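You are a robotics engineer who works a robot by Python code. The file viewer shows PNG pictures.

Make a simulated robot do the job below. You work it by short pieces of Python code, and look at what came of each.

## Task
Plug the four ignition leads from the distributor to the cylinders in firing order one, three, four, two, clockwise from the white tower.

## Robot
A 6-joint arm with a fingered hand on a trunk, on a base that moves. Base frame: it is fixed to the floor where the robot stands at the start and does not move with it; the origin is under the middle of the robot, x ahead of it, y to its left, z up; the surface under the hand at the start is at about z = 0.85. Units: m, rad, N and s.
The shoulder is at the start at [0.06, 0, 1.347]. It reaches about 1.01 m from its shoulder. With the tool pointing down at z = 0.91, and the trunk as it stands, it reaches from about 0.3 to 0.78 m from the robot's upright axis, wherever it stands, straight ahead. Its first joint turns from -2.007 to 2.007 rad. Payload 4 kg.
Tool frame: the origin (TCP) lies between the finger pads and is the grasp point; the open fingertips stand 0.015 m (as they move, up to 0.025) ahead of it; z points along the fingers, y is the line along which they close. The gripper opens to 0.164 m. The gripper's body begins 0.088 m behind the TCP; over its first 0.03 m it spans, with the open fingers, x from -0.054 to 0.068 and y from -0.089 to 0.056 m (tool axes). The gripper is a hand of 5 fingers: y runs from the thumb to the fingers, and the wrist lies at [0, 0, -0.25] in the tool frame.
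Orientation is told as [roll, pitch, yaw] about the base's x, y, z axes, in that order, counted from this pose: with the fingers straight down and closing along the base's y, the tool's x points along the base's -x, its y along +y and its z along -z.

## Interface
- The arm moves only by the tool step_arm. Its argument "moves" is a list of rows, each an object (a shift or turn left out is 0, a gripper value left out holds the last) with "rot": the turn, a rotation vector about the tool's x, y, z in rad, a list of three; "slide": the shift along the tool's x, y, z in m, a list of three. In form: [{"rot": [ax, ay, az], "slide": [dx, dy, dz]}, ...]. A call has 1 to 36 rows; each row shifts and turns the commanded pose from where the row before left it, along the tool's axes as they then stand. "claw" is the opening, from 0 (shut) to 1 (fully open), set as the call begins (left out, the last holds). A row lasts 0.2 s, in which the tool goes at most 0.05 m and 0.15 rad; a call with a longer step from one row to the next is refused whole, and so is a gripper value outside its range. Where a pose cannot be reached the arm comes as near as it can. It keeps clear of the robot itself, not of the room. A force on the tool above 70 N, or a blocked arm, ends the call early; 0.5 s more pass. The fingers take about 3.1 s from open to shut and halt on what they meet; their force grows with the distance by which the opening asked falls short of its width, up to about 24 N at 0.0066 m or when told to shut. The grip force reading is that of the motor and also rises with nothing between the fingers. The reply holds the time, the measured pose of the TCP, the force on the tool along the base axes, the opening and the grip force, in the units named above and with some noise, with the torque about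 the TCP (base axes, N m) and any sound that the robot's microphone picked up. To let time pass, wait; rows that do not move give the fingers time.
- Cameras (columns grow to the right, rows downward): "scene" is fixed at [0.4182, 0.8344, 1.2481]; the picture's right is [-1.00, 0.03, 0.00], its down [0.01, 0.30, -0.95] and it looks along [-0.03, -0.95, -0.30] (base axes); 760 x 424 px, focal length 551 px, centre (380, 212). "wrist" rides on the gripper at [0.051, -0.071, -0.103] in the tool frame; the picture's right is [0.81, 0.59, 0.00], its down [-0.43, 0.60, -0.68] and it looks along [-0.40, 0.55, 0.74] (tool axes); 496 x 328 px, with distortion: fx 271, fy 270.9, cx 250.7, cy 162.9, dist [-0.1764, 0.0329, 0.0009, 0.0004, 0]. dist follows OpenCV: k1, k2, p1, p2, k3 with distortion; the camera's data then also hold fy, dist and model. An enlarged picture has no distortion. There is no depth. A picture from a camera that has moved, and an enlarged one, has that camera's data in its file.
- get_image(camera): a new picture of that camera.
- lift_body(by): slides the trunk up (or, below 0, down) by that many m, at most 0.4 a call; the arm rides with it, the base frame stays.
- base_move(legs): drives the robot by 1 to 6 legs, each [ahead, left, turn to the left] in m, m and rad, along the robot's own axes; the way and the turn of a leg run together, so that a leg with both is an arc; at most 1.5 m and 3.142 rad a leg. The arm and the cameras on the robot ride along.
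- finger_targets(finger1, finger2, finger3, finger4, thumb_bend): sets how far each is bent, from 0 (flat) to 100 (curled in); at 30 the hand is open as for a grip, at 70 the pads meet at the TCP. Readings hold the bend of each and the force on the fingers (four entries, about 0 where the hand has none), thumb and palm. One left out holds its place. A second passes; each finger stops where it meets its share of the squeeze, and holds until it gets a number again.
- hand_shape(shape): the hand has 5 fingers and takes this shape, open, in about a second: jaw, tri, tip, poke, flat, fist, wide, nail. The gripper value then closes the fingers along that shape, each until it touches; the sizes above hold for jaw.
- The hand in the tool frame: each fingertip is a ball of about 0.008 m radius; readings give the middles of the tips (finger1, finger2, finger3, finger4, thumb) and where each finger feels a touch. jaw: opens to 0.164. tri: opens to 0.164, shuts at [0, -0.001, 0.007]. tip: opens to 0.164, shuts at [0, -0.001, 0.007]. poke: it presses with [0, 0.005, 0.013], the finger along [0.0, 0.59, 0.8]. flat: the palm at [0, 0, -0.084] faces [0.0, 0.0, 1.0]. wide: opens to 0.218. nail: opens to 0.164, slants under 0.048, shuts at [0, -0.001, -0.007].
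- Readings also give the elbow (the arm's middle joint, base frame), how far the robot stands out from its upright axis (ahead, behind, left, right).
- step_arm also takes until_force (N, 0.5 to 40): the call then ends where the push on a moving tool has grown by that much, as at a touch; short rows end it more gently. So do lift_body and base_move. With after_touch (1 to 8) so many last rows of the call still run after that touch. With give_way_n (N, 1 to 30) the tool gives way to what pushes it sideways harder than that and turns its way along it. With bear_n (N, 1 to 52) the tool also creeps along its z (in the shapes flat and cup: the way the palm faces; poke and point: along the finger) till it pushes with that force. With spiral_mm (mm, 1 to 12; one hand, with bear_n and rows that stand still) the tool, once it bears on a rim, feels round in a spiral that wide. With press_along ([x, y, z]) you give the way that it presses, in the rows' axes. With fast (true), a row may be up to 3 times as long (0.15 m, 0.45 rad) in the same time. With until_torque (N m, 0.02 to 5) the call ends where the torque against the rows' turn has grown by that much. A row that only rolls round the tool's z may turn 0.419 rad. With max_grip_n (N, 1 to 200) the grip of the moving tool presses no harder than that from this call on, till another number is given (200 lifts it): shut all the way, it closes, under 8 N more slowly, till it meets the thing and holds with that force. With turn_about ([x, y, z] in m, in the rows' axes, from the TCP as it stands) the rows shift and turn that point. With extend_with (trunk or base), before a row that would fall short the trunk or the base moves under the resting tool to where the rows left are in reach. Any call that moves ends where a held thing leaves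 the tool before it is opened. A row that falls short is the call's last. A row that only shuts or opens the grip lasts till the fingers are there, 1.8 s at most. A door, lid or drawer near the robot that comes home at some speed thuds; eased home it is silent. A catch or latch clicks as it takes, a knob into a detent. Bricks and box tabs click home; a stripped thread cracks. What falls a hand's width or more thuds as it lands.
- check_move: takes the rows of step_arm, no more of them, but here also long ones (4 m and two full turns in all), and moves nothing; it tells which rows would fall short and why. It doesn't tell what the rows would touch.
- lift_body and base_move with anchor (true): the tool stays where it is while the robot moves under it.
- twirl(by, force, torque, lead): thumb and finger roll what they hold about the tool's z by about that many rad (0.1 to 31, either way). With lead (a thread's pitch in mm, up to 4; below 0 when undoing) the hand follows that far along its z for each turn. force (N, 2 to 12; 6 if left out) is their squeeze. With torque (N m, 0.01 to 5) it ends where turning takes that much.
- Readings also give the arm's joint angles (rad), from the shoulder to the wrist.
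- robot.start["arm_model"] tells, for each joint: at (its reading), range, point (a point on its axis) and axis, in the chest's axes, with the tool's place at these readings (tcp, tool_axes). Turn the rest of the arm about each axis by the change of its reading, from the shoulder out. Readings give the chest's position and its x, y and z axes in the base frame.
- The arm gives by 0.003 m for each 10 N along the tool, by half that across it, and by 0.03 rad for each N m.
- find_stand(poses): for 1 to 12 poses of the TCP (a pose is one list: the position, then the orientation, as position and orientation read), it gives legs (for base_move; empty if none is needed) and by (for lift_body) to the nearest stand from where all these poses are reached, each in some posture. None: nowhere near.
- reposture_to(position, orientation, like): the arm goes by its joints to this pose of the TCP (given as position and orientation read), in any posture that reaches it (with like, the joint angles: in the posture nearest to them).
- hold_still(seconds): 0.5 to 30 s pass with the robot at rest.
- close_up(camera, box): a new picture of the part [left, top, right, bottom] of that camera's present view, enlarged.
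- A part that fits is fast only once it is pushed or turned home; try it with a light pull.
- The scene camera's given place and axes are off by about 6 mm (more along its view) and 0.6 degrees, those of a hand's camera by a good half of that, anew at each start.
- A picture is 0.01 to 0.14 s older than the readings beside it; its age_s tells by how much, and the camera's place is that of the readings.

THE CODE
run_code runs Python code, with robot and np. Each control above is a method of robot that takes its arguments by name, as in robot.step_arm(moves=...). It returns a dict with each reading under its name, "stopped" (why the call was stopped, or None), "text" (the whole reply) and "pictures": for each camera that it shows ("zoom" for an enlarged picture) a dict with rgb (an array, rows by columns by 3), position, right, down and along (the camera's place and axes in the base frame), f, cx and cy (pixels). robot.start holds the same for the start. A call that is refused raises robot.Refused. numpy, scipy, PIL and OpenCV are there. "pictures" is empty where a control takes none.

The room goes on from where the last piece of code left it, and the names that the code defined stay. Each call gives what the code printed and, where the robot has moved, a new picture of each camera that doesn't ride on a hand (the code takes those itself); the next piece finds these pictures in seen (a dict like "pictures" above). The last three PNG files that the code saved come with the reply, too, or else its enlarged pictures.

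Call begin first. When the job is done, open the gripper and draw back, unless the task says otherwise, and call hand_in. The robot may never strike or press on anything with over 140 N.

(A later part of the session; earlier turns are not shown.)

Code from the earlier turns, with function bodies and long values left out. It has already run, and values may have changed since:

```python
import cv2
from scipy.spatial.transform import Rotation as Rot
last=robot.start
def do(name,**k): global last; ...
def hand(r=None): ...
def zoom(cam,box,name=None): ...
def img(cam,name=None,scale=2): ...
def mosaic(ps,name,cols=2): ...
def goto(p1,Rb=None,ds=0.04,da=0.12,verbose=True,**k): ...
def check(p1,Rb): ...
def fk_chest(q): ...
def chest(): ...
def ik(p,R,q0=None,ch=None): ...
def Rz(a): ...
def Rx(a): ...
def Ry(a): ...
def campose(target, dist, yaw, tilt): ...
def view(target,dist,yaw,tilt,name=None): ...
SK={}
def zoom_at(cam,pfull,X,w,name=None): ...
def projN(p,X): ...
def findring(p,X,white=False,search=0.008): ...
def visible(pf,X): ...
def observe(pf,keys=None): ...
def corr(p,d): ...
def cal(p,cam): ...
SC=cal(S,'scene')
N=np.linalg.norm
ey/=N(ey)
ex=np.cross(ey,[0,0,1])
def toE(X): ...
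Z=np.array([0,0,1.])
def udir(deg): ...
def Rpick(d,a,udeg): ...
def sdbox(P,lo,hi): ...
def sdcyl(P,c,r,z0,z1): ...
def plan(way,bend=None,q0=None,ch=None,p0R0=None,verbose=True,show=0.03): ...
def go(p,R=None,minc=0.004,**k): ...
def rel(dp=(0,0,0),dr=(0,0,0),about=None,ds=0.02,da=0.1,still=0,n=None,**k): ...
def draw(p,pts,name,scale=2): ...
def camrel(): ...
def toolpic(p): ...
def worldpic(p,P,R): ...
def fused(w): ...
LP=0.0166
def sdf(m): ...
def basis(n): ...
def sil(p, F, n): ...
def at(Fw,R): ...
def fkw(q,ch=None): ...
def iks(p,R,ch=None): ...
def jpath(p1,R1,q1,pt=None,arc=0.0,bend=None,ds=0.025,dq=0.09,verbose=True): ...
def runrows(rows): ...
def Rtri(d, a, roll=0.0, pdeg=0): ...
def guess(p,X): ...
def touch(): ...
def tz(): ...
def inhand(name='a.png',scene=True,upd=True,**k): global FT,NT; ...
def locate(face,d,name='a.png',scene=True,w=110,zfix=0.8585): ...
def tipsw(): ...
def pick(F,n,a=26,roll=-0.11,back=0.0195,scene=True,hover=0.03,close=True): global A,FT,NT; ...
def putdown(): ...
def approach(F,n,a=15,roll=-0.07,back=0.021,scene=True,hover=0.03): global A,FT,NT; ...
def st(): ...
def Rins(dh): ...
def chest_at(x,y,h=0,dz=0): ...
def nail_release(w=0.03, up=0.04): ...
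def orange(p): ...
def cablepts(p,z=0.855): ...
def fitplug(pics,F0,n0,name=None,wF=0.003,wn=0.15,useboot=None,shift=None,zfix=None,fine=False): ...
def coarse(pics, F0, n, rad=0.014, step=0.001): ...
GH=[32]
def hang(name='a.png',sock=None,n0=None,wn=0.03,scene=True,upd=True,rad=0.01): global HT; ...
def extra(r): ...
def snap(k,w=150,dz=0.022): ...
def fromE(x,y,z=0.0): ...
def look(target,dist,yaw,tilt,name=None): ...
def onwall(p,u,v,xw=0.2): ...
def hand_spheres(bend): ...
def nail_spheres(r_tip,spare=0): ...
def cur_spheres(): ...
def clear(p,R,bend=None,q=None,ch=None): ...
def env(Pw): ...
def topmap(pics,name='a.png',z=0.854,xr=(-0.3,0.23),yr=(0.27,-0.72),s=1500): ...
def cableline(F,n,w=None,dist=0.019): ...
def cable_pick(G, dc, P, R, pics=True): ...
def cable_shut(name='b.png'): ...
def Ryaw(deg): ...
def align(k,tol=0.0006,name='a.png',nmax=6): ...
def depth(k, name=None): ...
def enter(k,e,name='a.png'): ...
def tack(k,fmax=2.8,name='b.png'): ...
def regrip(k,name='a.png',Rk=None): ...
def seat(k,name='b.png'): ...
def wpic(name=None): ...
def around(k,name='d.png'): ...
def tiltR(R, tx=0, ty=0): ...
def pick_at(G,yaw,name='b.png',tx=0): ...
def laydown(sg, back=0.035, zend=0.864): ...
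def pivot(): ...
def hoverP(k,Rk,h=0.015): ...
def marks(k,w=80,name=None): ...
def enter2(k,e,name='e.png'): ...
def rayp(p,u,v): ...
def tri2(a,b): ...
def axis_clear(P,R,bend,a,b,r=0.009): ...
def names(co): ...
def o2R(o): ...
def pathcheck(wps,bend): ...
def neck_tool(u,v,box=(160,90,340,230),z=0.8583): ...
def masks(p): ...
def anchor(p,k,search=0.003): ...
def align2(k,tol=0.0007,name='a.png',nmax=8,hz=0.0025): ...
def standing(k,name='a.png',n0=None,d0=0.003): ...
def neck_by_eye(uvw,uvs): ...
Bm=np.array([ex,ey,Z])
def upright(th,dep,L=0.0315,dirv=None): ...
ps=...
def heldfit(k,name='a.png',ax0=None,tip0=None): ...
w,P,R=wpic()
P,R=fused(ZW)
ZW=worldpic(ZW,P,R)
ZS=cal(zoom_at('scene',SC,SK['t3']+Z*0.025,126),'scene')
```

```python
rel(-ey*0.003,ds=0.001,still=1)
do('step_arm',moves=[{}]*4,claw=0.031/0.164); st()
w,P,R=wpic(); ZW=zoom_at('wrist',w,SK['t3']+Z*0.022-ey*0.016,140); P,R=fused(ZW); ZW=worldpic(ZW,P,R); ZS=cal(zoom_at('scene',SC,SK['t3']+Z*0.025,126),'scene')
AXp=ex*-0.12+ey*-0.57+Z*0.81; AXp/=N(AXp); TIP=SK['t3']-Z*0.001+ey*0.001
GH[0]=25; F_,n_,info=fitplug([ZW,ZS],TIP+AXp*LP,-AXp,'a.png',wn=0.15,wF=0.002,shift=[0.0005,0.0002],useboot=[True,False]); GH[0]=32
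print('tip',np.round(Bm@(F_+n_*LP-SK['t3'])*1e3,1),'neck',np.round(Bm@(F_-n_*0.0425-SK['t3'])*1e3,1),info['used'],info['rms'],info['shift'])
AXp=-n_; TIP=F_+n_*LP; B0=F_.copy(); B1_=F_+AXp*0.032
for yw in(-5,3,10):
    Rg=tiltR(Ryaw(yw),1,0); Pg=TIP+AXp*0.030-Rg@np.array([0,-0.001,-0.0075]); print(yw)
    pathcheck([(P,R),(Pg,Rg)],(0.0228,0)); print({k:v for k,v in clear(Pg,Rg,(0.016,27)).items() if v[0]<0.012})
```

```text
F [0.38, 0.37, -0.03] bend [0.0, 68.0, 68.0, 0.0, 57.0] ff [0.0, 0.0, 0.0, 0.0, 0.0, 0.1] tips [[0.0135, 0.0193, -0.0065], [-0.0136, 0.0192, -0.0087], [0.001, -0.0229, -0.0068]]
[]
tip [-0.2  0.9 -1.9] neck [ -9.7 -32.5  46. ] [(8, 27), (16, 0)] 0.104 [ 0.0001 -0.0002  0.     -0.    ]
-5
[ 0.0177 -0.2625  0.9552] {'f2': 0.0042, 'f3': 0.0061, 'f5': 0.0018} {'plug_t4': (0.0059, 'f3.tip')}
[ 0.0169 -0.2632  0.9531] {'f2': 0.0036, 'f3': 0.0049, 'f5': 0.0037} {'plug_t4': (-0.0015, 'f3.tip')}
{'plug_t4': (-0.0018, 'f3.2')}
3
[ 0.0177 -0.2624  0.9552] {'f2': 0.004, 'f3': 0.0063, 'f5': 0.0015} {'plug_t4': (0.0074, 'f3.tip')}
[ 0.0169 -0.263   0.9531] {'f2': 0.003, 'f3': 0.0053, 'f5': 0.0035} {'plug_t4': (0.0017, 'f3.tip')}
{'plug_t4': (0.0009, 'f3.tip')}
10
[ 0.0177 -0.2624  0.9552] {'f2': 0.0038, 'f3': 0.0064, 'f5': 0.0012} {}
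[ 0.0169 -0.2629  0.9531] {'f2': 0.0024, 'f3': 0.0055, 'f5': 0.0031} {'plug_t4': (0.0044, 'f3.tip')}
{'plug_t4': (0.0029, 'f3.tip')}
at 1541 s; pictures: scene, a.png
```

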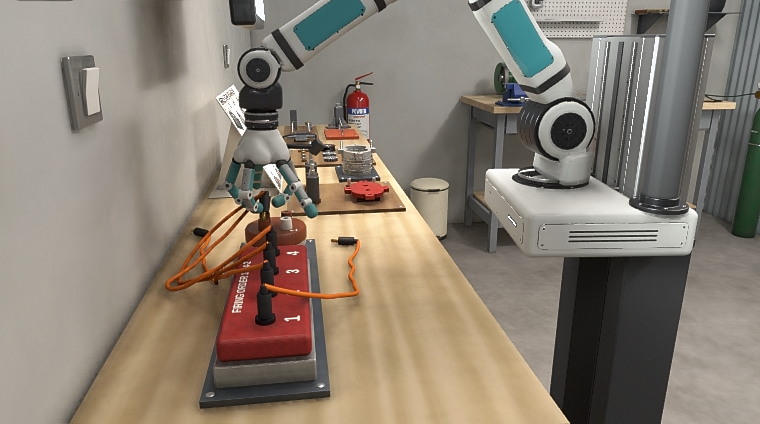

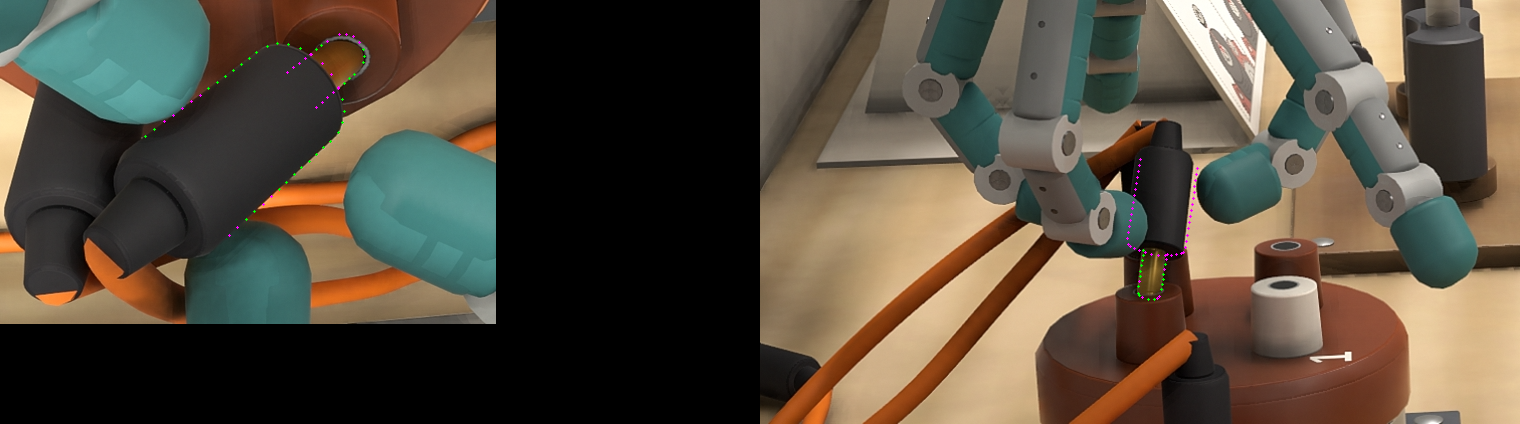

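```python
import inspect
st()
w,P,R=wpic('a.png')
print(toE(P), np.round(Bm@(TIP-SK['t3'])*1e3,1), np.round(Bm@AXp,3))
s=img('scene','b.png')
im=marks('t3'); 
from PIL import Image
Image.fromarray(im).save('c.png')
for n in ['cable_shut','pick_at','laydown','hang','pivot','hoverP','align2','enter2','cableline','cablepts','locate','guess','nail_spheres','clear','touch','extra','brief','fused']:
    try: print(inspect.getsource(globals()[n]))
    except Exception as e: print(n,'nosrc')
```

```text
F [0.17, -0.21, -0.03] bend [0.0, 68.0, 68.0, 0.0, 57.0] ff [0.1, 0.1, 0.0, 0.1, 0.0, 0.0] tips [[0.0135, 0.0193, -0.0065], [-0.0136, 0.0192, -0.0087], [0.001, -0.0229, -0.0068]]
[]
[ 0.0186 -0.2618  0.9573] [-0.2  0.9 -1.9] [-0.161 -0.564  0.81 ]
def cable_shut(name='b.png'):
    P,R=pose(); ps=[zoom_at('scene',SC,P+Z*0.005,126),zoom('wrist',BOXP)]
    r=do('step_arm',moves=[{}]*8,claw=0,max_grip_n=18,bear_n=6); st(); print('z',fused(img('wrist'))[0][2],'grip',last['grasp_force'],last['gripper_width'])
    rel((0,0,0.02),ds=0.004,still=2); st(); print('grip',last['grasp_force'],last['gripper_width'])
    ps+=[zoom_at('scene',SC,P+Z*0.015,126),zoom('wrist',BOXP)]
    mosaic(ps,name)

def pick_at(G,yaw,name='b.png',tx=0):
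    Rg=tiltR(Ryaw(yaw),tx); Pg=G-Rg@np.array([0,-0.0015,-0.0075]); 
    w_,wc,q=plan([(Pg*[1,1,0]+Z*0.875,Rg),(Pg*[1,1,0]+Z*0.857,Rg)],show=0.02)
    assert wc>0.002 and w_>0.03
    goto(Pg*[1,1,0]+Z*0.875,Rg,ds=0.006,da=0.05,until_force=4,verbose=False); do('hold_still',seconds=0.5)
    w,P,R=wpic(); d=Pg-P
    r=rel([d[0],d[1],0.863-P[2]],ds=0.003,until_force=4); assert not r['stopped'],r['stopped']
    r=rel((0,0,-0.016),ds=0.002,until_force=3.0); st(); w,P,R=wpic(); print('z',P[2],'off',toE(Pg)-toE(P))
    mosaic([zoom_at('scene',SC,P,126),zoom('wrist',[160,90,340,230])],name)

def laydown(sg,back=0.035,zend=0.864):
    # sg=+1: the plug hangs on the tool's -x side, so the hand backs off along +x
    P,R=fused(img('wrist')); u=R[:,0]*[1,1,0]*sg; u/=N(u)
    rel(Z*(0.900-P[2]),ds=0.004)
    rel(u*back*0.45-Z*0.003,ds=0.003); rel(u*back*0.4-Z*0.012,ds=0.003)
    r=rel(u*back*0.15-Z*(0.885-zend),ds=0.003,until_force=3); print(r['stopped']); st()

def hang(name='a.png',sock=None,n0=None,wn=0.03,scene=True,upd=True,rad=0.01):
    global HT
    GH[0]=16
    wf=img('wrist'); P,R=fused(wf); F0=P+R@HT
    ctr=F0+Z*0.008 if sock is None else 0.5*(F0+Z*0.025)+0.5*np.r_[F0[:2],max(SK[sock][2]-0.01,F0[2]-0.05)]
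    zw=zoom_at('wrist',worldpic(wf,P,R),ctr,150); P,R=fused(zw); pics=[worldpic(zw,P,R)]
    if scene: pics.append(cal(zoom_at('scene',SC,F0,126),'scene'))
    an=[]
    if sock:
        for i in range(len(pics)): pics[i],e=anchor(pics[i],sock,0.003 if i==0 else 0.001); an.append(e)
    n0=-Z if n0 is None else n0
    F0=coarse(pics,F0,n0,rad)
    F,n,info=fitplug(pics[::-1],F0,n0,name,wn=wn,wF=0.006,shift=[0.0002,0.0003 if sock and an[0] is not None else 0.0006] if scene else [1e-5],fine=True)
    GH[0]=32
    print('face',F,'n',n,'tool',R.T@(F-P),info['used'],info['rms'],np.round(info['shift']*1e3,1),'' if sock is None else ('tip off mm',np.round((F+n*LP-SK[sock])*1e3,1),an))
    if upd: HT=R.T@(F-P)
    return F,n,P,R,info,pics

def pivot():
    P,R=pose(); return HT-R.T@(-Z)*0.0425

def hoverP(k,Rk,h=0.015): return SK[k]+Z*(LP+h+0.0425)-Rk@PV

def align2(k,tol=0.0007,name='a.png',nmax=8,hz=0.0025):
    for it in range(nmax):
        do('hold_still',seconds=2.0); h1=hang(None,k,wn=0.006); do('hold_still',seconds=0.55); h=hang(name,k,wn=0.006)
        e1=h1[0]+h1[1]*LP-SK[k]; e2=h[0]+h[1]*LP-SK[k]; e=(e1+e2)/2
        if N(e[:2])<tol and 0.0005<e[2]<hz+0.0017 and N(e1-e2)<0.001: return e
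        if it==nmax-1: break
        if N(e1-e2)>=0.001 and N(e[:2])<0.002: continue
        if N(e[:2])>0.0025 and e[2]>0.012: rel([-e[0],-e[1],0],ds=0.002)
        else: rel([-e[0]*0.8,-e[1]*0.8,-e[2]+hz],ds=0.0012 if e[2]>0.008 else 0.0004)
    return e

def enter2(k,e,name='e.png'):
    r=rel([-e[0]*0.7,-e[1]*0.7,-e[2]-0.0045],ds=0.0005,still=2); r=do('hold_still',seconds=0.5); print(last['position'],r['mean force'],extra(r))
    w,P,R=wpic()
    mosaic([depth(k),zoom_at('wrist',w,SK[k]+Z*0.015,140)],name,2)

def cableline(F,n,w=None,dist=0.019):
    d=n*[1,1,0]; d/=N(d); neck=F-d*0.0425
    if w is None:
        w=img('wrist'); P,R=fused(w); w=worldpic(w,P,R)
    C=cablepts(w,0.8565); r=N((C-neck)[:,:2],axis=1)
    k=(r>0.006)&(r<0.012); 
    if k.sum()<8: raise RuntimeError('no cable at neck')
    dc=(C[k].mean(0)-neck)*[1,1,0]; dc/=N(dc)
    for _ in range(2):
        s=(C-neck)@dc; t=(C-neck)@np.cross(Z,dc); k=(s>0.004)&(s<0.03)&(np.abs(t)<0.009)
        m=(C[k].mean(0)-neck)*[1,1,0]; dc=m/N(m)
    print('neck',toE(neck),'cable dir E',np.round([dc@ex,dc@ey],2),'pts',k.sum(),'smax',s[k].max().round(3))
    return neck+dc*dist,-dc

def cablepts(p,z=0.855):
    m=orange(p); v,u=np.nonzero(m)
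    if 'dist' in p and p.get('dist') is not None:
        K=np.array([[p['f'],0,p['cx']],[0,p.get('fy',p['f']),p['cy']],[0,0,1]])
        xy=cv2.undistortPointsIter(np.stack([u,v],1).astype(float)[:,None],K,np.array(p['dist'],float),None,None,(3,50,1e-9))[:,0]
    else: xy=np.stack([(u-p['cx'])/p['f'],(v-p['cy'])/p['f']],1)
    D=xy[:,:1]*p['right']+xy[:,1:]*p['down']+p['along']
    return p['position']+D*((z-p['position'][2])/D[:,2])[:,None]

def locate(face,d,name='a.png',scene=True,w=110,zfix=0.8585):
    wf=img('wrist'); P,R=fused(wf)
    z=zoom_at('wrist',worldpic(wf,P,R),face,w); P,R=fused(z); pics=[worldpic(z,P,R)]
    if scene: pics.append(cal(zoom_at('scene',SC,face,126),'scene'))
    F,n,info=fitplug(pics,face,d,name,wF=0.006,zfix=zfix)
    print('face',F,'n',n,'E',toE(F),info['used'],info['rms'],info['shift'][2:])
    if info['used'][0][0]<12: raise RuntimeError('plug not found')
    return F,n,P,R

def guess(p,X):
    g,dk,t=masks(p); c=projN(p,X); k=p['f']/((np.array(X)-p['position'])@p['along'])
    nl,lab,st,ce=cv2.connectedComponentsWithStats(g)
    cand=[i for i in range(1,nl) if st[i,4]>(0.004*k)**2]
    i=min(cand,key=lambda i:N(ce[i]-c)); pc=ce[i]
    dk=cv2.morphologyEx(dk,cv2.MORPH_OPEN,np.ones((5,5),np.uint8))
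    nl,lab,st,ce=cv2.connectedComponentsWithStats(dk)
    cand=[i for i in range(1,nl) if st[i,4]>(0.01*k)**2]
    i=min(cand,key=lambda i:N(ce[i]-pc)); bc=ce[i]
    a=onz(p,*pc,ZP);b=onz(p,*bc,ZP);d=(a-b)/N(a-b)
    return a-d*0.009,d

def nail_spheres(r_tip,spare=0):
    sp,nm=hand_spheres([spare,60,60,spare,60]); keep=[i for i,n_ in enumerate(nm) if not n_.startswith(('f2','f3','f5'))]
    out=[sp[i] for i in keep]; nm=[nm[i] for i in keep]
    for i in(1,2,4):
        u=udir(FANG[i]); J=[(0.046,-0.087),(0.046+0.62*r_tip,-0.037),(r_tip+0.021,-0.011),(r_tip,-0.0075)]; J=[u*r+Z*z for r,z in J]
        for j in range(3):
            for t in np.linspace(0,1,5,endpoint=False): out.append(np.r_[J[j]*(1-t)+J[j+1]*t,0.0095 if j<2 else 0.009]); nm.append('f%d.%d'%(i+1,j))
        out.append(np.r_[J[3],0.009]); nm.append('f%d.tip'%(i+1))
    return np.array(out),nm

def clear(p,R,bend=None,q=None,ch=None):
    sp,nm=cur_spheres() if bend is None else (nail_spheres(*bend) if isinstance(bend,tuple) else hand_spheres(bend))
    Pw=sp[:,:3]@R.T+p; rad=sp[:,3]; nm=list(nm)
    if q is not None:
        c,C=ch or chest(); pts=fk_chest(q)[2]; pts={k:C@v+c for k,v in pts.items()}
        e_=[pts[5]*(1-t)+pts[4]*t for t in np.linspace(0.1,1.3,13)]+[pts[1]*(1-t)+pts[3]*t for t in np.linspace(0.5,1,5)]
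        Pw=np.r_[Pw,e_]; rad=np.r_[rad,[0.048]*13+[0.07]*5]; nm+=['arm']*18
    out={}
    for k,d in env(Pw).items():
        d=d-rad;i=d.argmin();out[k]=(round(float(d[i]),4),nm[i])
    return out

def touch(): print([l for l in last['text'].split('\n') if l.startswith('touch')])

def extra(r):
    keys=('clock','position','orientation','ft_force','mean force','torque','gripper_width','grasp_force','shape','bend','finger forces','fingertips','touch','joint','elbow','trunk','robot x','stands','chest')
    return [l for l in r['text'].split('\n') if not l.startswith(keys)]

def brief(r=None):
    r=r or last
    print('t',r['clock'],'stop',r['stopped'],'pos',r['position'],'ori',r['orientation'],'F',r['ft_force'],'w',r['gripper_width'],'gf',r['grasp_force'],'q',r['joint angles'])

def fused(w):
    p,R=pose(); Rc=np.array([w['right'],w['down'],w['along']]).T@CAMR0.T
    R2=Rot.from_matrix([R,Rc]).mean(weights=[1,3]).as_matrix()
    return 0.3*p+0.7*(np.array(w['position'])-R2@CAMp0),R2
at 1542 s; pictures: scene, a.png, b.png, c.png
```

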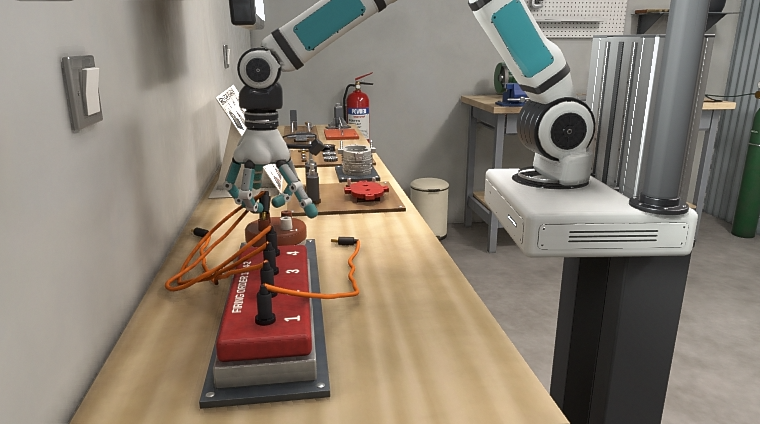

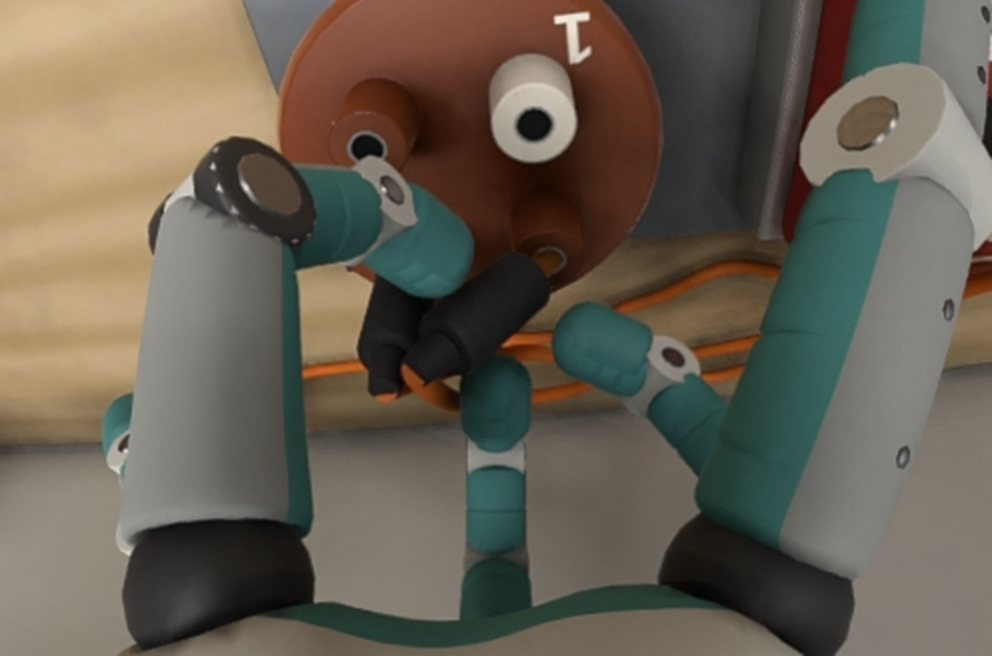

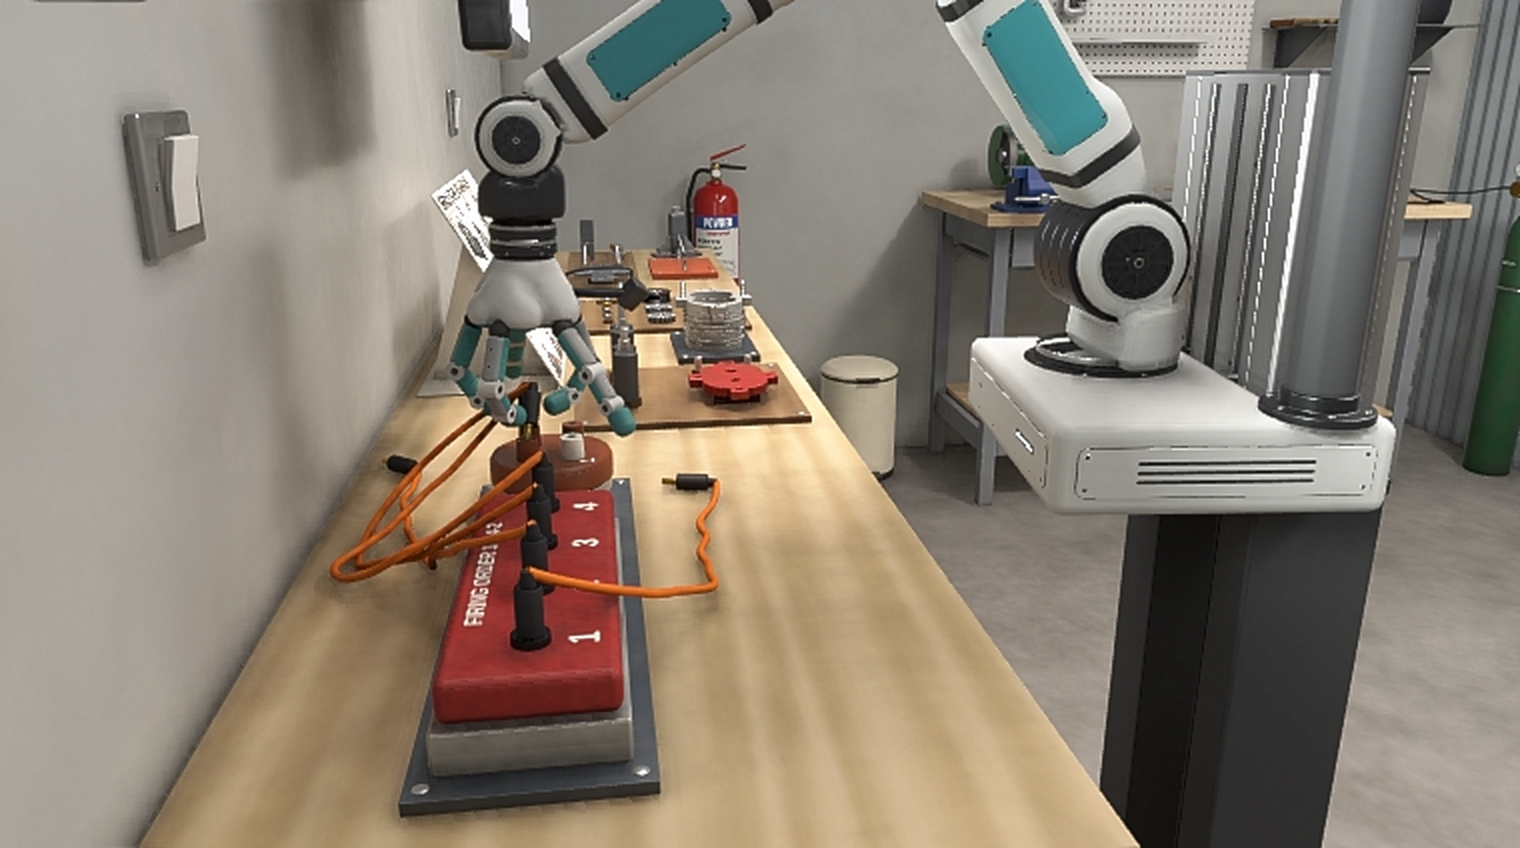

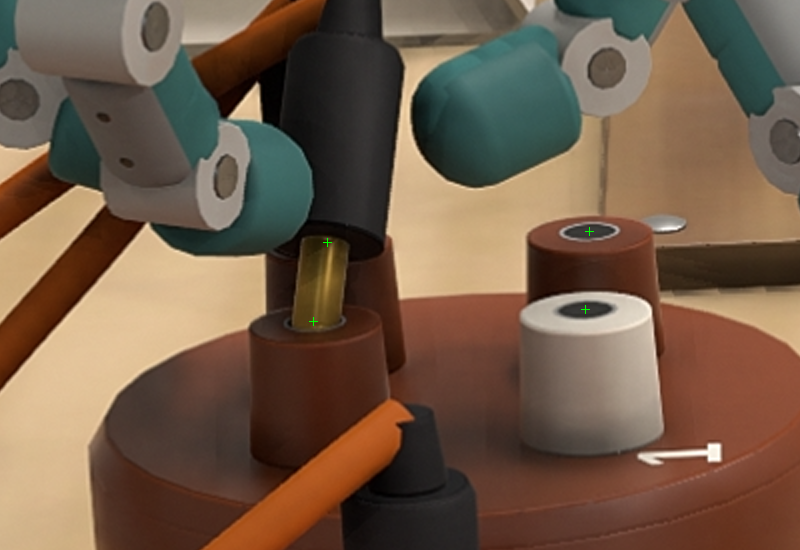

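```python
P,R=fused(img('wrist'))
Rg=tiltR(Ryaw(3),1,0); Pg=TIP+AXp*0.030-Rg@np.array([0,-0.001,-0.0075])
print(toE(P),toE(Pg), np.round(Bm@(B0-SK['t3'])*1e3,1), np.round(Bm@(B1_-SK['t3'])*1e3,1))
print(np.round(Bm@R,2))
pathcheck([(P,R),(Pg,Rg)],(0.0235,0))
for i in (1,2,4):
    print(i,toE(Pg+Rg@np.array(last['fingertips'][i])))
plan([(Pg,Rg)])
print(last['text'])
```

```text
[ 0.0186 -0.2618  0.9573] [ 0.0169 -0.263   0.9531] [-2.9 -8.5 11.6] [ -8.  -26.5  37.5]
[[-0.47  0.88  0.03]
 [ 0.88  0.47  0.  ]
 [-0.01  0.03 -1.  ]]
[ 0.0177 -0.2624  0.9552] {'f2': 0.0046, 'f3': 0.007, 'f5': 0.0022} {'plug_t4': (0.0077, 'f3.tip')}
[ 0.0169 -0.263   0.9531] {'f2': 0.0036, 'f3': 0.006, 'f5': 0.0041} {'plug_t4': (0.0019, 'f3.tip')}
1 [ 0.0353 -0.2486  0.9599]
2 [ 0.0366 -0.2756  0.9621]
4 [-0.0062 -0.2632  0.9595]
[ 0.594 -0.152  0.953] q [-0.09  0.46  1.71  0.    0.96 -0.08] margin 0.46 err 0.0 min|q6| 0.95 {'t1': (0.0148, 'f5.2'), 't3': (0.0138, 'f2.tip'), 't4': (0.0149, 'f3.tip'), 'plug_t4': (0.0019, 'f3.tip'), 't2': (0.0164, 'f5.2'), 'lamp1': (0.0164, 'arm')}
clock: 1541.9
position: [0.5958, -0.1508, 0.9565]
orientation: [0.03, -0.013, -0.966]
ft_force: [-0.5, 0.5, 0.6]
mean force: [0.17, -0.21, -0.03]
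torque: [-0.03, 0.01, -0.02]
gripper_width: 0.0311
grasp_force: 0.0
shape: nail
bend: [0.0, 68.0, 68.0, 0.0, 57.0]
finger forces: [0.1, 0.1, 0.0, 0.1, 0.0, 0.0]
fingertips: [[0.1115, -0.0371, -0.011], [0.0135, 0.0193, -0.0065], [-0.0136, 0.0192, -0.0087], [-0.1133, -0.0368, -0.011], [0.001, -0.0229, -0.0068]]
joint angles: [-0.093, 0.447, 0.0, 1.71, 0.003, 0.949, -0.517]
elbow: [0.2302, -0.1852, 1.3998]
trunk travel left (down, up): [-0.626, 0.364]
robot x, y, heading: [-0.0175, -0.2009, -0.004]
stands out: [0.689, 0.329, 0.308, 0.308]
chest position: [-0.0154, -0.201, 1.0982]
chest axes: [[1.0, -0.002, -0.0016], [0.002, 1.0, -0.001], [0.0016, 0.001, 1.0]]
stops so far: 1
at 1542 s; pictures: none, as the robot has not moved
```

```python
P,R=fused(img('wrist'))
dr=Rot.from_matrix(Rg@R.T).as_rotvec()
r=rel(Pg-P,dr,ds=0.001,da=0.04,still=2,until_force=2.5); print(r['stopped']); st()
w,P,R=wpic('a.png'); print(toE(P),toE(Pg),np.round(Bm@R,2))
Image.fromarray(marks('t3')).save('c.png')
```

```text
stopped in row 12: the force on the tool changed by as much as was asked; the commanded pose now lies on the row's line, as far along as the tool got
F [1.45, 1.19, -0.11] bend [0.0, 68.0, 68.0, 0.0, 57.0] ff [0.0, 0.0, 0.1, 0.1, 0.0, 0.0] tips [[0.0135, 0.0193, -0.0065], [-0.0143, 0.0186, -0.007], [0.001, -0.0229, -0.0068]]
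[]
[ 0.0186 -0.2619  0.9542] [ 0.0169 -0.263   0.9531] [[-0.13  0.99  0.02]
 [ 0.99  0.13 -0.01]
 [-0.01  0.02 -1.  ]]
at 1545 s; pictures: scene, a.png, c.png
```

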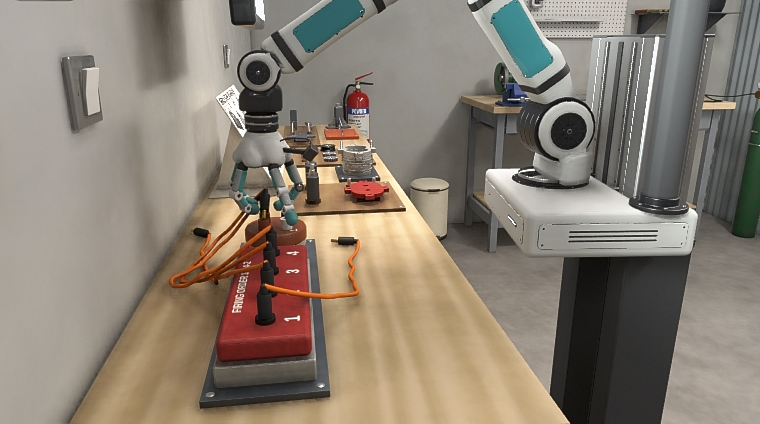

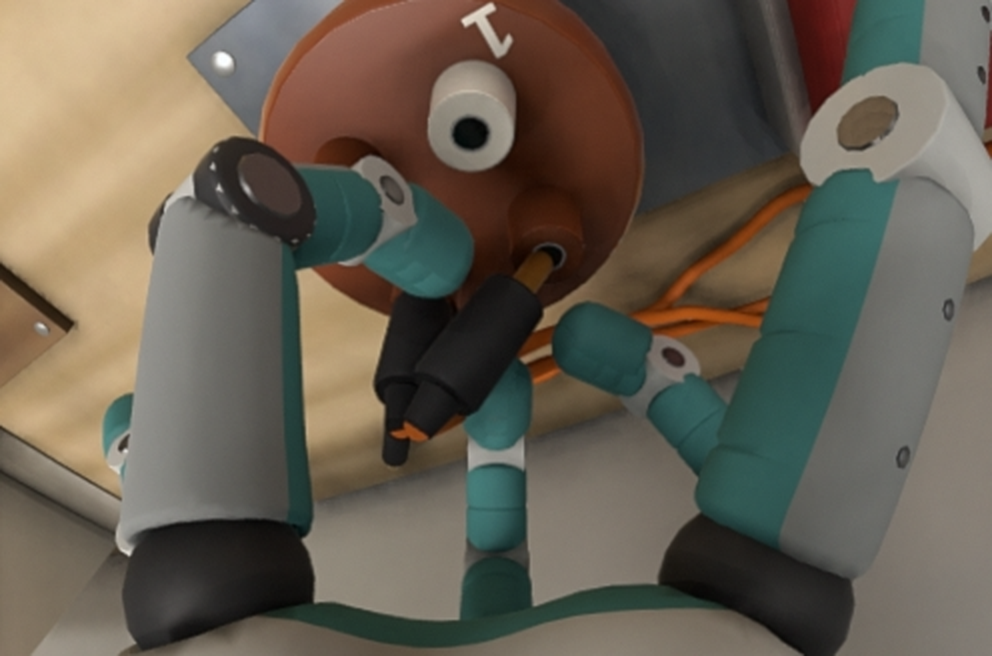

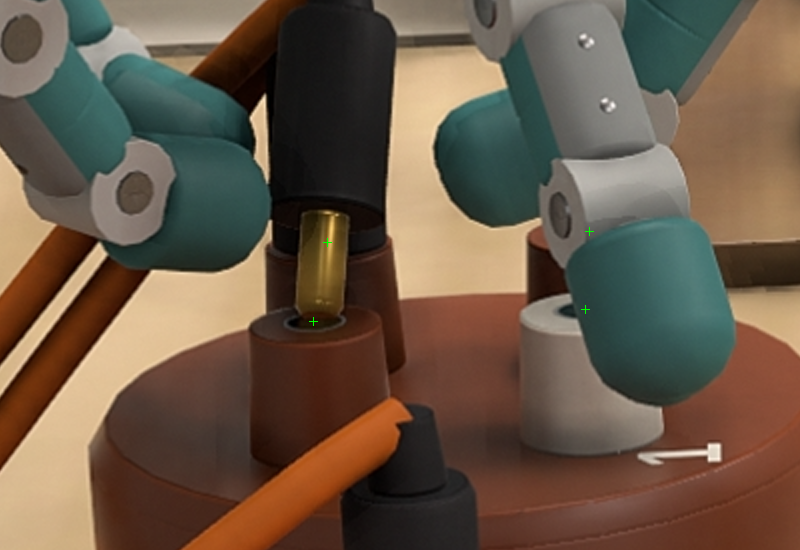

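```python
F,n,P,R=heldfit('t3','a.png',ax0=AXp,tip0=TIP+AXp*0.003)
w,P,R=wpic(); mosaic([zoom('wrist',[170,110,320,240]),zoom_at('scene',SC,SK['t3']+Z*0.03,126)],'b.png',2)
```

```text
tip [-0.8 -1.2 -0.3] axis [-0.101 -0.545  0.832] lean 33.6 face tool [0.0046 0.0003 0.0025] [(12, 23), (20, 0)] 0.086 [-0.5  1.3]
at 1545 s; pictures: a.png, b.png
```

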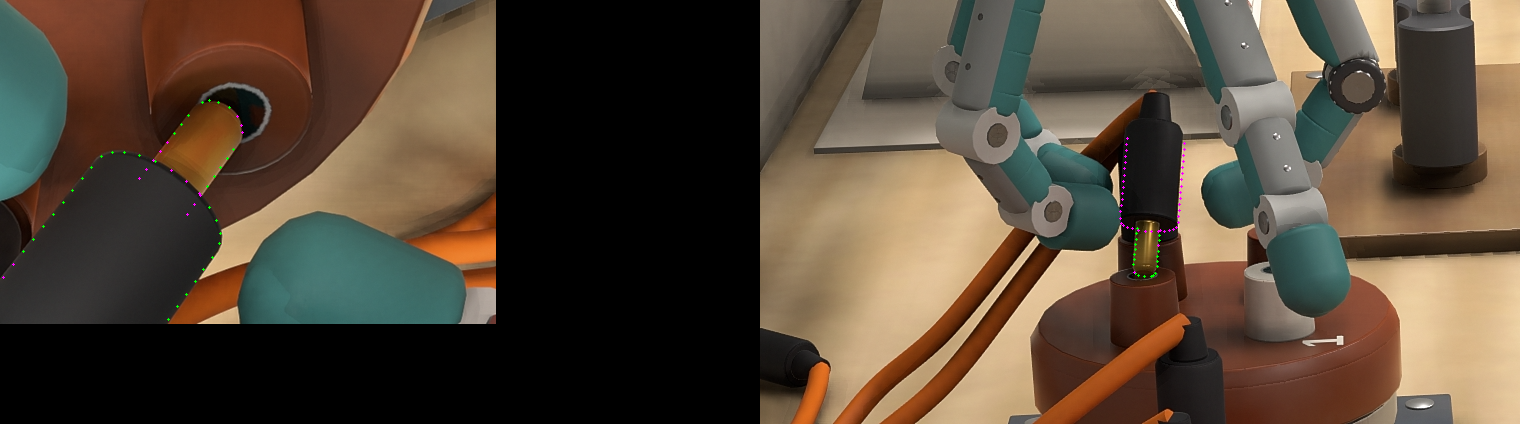

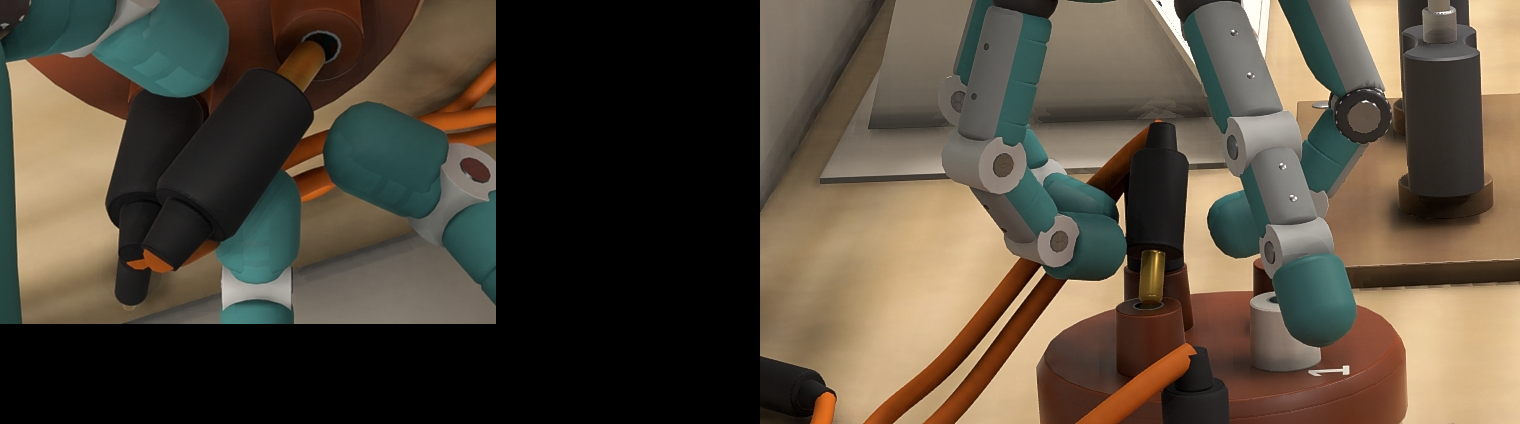

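```python
TIP=F+n*LP; AXp=-n; B0=F; B1_=F+AXp*0.032
print(axis_clear(P,R,(0.0235,0),B0,B1_))
r=do('step_arm',moves=[{}]*8,claw=0,max_grip_n=6); st(); print(last['gripper_width'],last['grasp_force'],extra(r))
F,n,P,R=heldfit('t3','a.png',ax0=AXp,tip0=TIP)
w,P,R=wpic(); mosaic([zoom('wrist',[170,110,320,240]),zoom_at('scene',SC,SK['t3']+Z*0.03,126)],'b.png',2)
```

```text
{'f2': np.float64(0.0052), 'f3': np.float64(0.0055), 'f5': np.float64(0.0039)}
F [0.58, 0.38, 1.37] bend [27.0, 72.0, 72.0, 26.0, 61.0] ff [0.0, 3.4, 4.1, 0.0, 6.2, 0.0] tips [[0.0083, 0.0105, -0.0074], [-0.0086, 0.013, -0.0055], [-0.0002, -0.0146, -0.0068]]
['touch: [-, [0.0039, 0.007, -0.0042], [-0.0056, 0.0078, -0.0068], -, [-0.0031, -0.0088, -0.006]]']
0.0113 6.5 ['stops so far: 1']
tip [-0.3 -7.  -3.1] axis [-0.11  -0.463  0.88 ] lean 28.4 face tool [0.0002 0.0001 0.005 ] [(9, 2), (15, 0)] 0.188 [-0.52  1.36]
at 1548 s; pictures: scene, a.png, b.png
```

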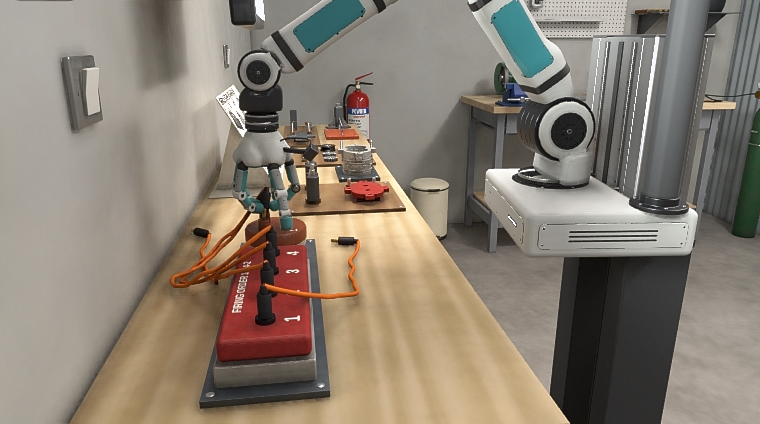

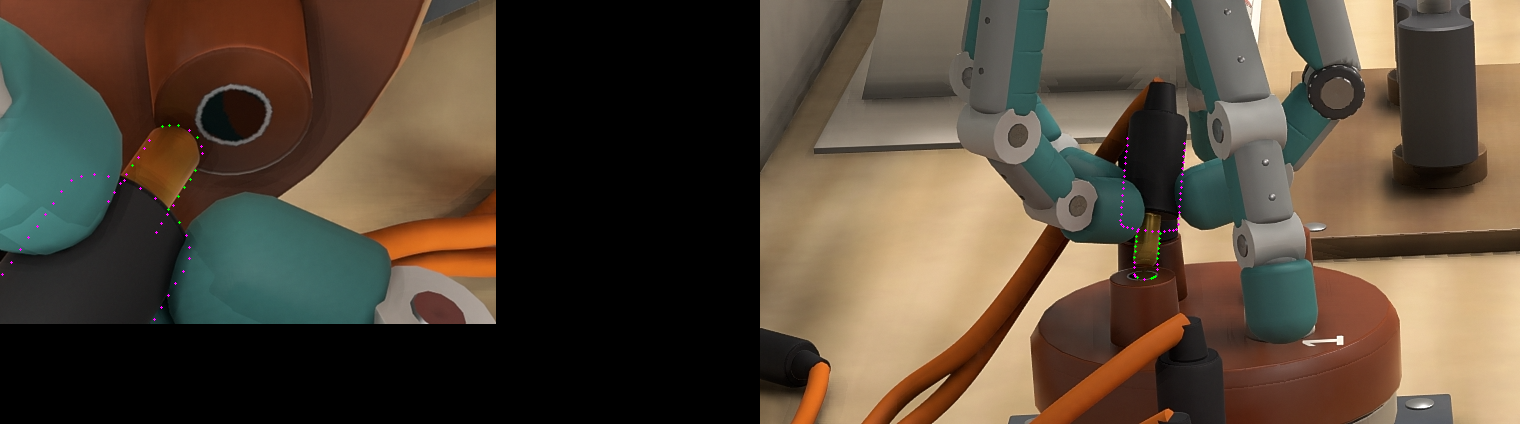

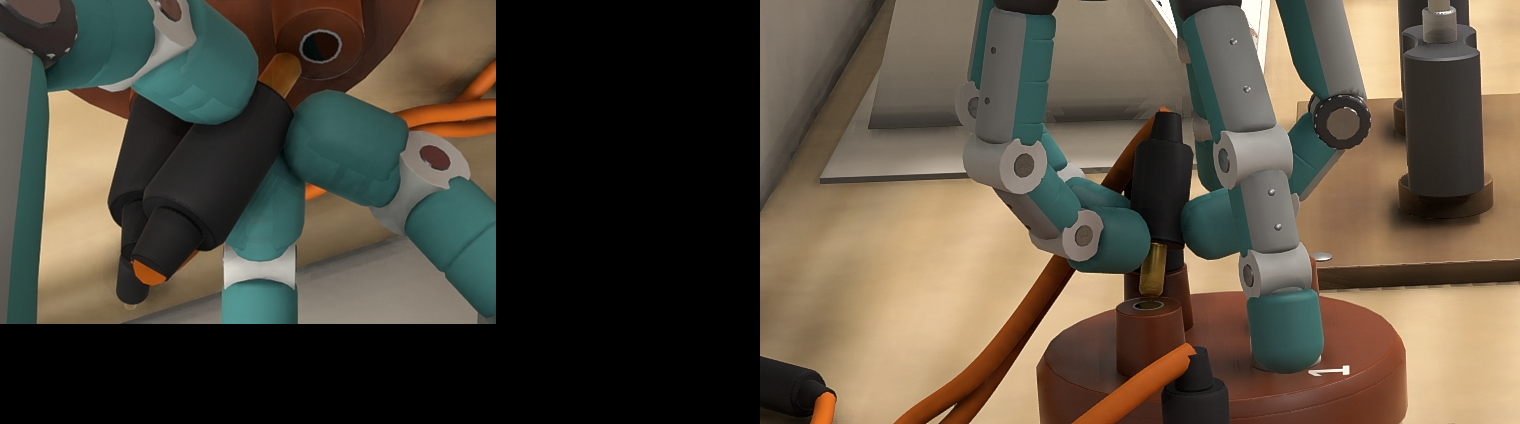

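```python
ax0=fromE(-0.13,-0.45,0.88)-fromE(0,0,0); ax0/=N(ax0)
F,n,P,R=heldfit('t3','a.png',ax0=ax0,tip0=SK['t3']-ex*0.001-ey*0.006+Z*0.0005)
```

```text
tip [-0.9 -7.   0.5] axis [-0.107 -0.451  0.886] lean 27.6 face tool [ 0.0005 -0.0003  0.0013] [(13, 2), (19, 0)] 0.156 [-0.51  1.36]
at 1548 s; pictures: a.png
```

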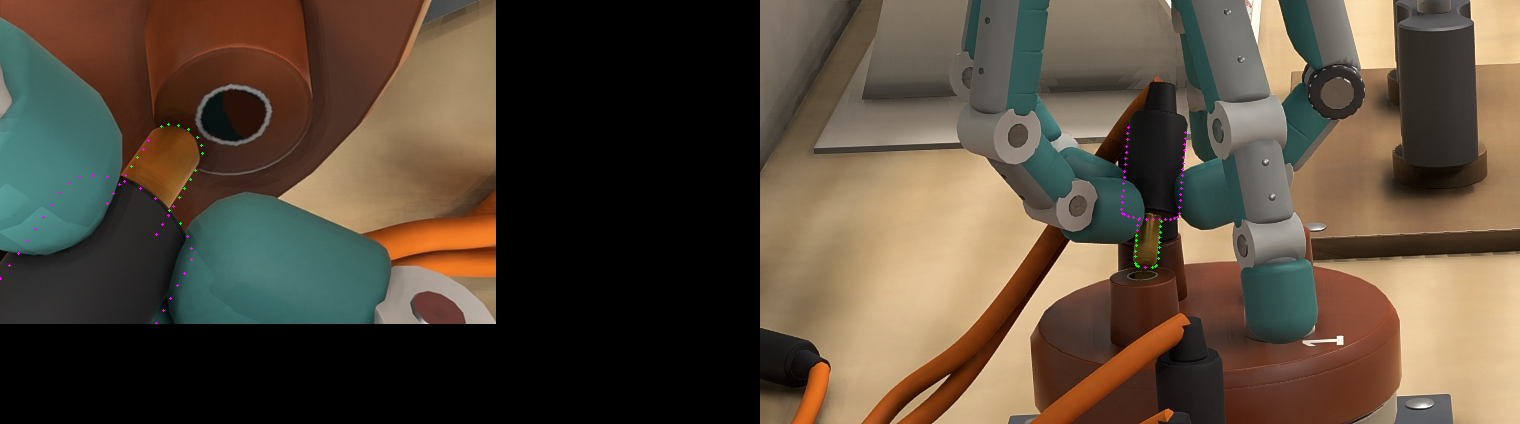

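```python
w,P,R=wpic(); zw=zoom('wrist',[170,110,320,240]); P,R=fused(zw); zw=worldpic(zw,P,R); zw,an=anchor(zw,'t3',0.002)
zs=cal(zoom_at('scene',SC,SK['t3']+Z*0.03,126),'scene')
def drawplug(p,F,n,col=(0,255,0)):
    im=np.ascontiguousarray(np.asarray(p['rgb']).astype(np.uint8)); a,b=basis(n)
    for h,r_ in((LP,0.0025),(0,0.009),(-0.032,0.009),(-0.0425,0.0035)):
        pts=F+n*h+r_*(np.cos(np.linspace(0,6.283,24))[:,None]*a+np.sin(np.linspace(0,6.283,24))[:,None]*b)
        for uv in projN(p,pts): cv2.circle(im,(int(round(uv[0])),int(round(uv[1]))),1,col,-1)
    return im
mosaic([drawplug(zw,F,n),drawplug(zs,F,n)],'a.png',2)
```

```text
at 1548 s; pictures: a.png
```

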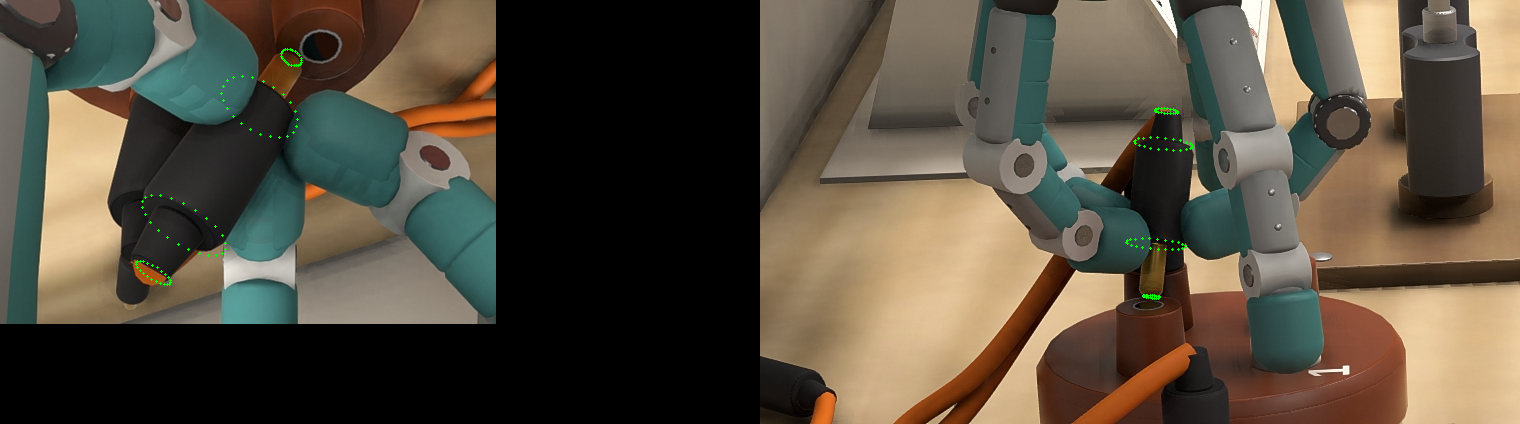

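```python
TIP=F+n*LP; AXp=-n
tipT=R.T@(TIP-P); axT=R.T@AXp; print(tipT,axT)
def rigid(frac,tipw,R=R,tipT=tipT,AXp=AXp):
    rv=np.cross(AXp,Z); rv=rv/N(rv)*np.arccos(AXp[2])*frac
    R2=Rot.from_rotvec(rv).as_matrix()@R
    return tipw-R2@tipT,R2
way=[rigid(0,TIP+Z*0.003),rigid(0.5,SK['t3']+Z*0.004-ey*0.003),rigid(1,SK['t3']+Z*0.003),rigid(1,SK['t3']-Z*0.008),rigid(1,SK['t3']-Z*0.0166)]
plan(way,show=0.02)
for p_,R_ in way: print(toE(p_),[toE(p_+R_@np.array(t)) for t in last['fingertips']])
```

```text
[0.0078 0.002  0.016 ] [-0.4422 -0.1402 -0.8859]
[ 0.595 -0.151  0.958] q [-0.1   0.45  1.71 -0.01  0.96 -0.14] margin 0.46 err 0.0 min|q6| 0.96 {'t3': (0.0182, 'f2.tip'), 't4': (0.0199, 'f3.tip'), 'plug_t4': (0.0038, 'f3.tip'), 'lamp1': (0.0163, 'arm')}
[ 0.596 -0.142  0.96 ] q [-0.21  0.5   1.64 -0.27  1.07  0.11] margin 0.35 err 0.0 min|q6| 0.99 {'cover': (0.0167, 'f1.tip'), 't3': (0.0173, 'f2.2'), 'plug_t4': (0.0071, 'f3.tip')}
[ 0.596 -0.135  0.959] q [-0.32  0.59  1.56 -0.48  1.22  0.29] margin 0.19 err 0.0 min|q6| 1.12 {'cover': (0.0093, 'f1.2'), 't3': (0.0138, 'f2.tip'), 'plug_t4': (0.0167, 'f3.2'), 'head': (0.0177, 'f1.tip')}
[ 0.596 -0.135  0.948] q [-0.32  0.61  1.56 -0.48  1.2   0.3 ] margin 0.21 err 0.0 min|q6| 1.2 {'cover': (0.0057, 'f1.2'), 'dist': (0.0178, 'f2.2'), 't1': (0.0135, 'f5.2'), 't3': (0.003, 'f2.tip'), 'plug_t4': (0.0153, 'f4.1'), 'head': (0.0089, 'f1.tip')}
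[ 0.596 -0.135  0.939] q [-0.32  0.62  1.57 -0.48  1.19  0.31] margin 0.23 err 0.0 min|q6| 1.19 {'cover': (0.0038, 'f1.2'), 'dist': (0.0095, 'f2.2'), 't1': (0.0052, 'f5.2'), 't3': (-0.0046, 'f2.tip'), 'plug_t4': (0.0088, 'f4.1'), 'head': (0.004, 'f1.2')}
[ 0.0184 -0.2619  0.9577] [array([-0.0208, -0.1767,  0.9517]), array([ 0.0276, -0.2523,  0.9652]), array([ 0.0322, -0.2688,  0.9636]), array([ 0.0001, -0.3538,  0.9526]), array([ 0.0038, -0.2639,  0.9641])]
[ 0.0202 -0.254   0.9596] [array([-0.0199, -0.1722,  0.9362]), array([ 0.0298, -0.243 ,  0.9642]), array([ 0.0344, -0.2594,  0.9662]), array([ 0.0023, -0.3444,  0.977 ]), array([ 0.006 , -0.2543,  0.9671])]
[ 0.0212 -0.2468  0.959 ] [array([-0.0206, -0.1725,  0.9196]), array([ 0.0309, -0.2351,  0.9605]), array([ 0.0358, -0.2507,  0.9659]), array([ 0.0049, -0.3306,  0.9979]), array([ 0.0074, -0.2453,  0.9672])]
[ 0.0212 -0.2468  0.948 ] [array([-0.0206, -0.1725,  0.9086]), array([ 0.0309, -0.2351,  0.9495]), array([ 0.0358, -0.2507,  0.9549]), array([ 0.0049, -0.3306,  0.9869]), array([ 0.0074, -0.2453,  0.9562])]
[ 0.0212 -0.2468  0.9394] [array([-0.0206, -0.1725,  0.9   ]), array([ 0.0309, -0.2351,  0.9409]), array([ 0.0358, -0.2507,  0.9463]), array([ 0.0049, -0.3306,  0.9783]), array([ 0.0074, -0.2453,  0.9476])]
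at 1548 s; pictures: none, as the robot has not moved
```

```python
r=do('step_arm',moves=[{}]*3,claw=0,max_grip_n=9); print(last['finger forces'],last['gripper_width'])
def relto(pR,**k):
    P_,R_=fused(img('wrist')); return rel(pR[0]-P_,Rot.from_matrix(pR[1]@R_.T).as_rotvec(),**k)
r=relto(way[0],ds=0.001,until_force=4); print(r['stopped'])
r=relto(way[1],ds=0.002,da=0.04,still=2,until_force=4); print(r['stopped']); st()
def held(k,name='a.png'):
    global tipT,axT
    P,R=fused(img('wrist'))
    F,n,P,R=heldfit(k,None,ax0=R@axT,tip0=P+R@tipT)
    tipT=R.T@(F+n*LP-P); axT=R.T@(-n); print('tipT',tipT,'axT',axT)
    w,P_,R_=wpic(); zw=zoom('wrist',[170,110,320,240]); P_,R_=fused(zw); zw=worldpic(zw,P_,R_); zw,an=anchor(zw,k,0.002)
    zs=cal(zoom_at('scene',SC,SK[k]+Z*0.03,126),'scene')
    mosaic([drawplug(zw,F,n),drawplug(zs,F,n)],name,2)
    return F,n,P,R
F,n,P,R=held('t3')
```

```text
[0.0, 4.1, 5.5, 0.0, 7.7, 0.1] 0.0112
None
None
F [0.04, 0.12, -0.39] bend [27.0, 73.0, 72.0, 26.0, 61.0] ff [0.0, 4.5, 6.0, 0.1, 7.6, 0.1] tips [[0.0083, 0.0105, -0.0074], [-0.0078, 0.0132, -0.0072], [-0.0002, -0.0146, -0.0068]]
['touch: [-, [0.0045, 0.0072, -0.0052], [-0.007, 0.0084, -0.0074], -, [-0.0018, -0.0088, -0.0068]]']
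tip [ 0.2 -2.5  5.1] axis [-0.074 -0.233  0.97 ] lean 14.2 face tool [ 0.0003 -0.0004  0.0001] [(12, 7), (17, 0)] 0.122 [-0.88  0.35]
tipT [0.0076 0.0022 0.0148] axT [-0.4386 -0.1587 -0.8846]
at 1552 s; pictures: scene, a.png
```

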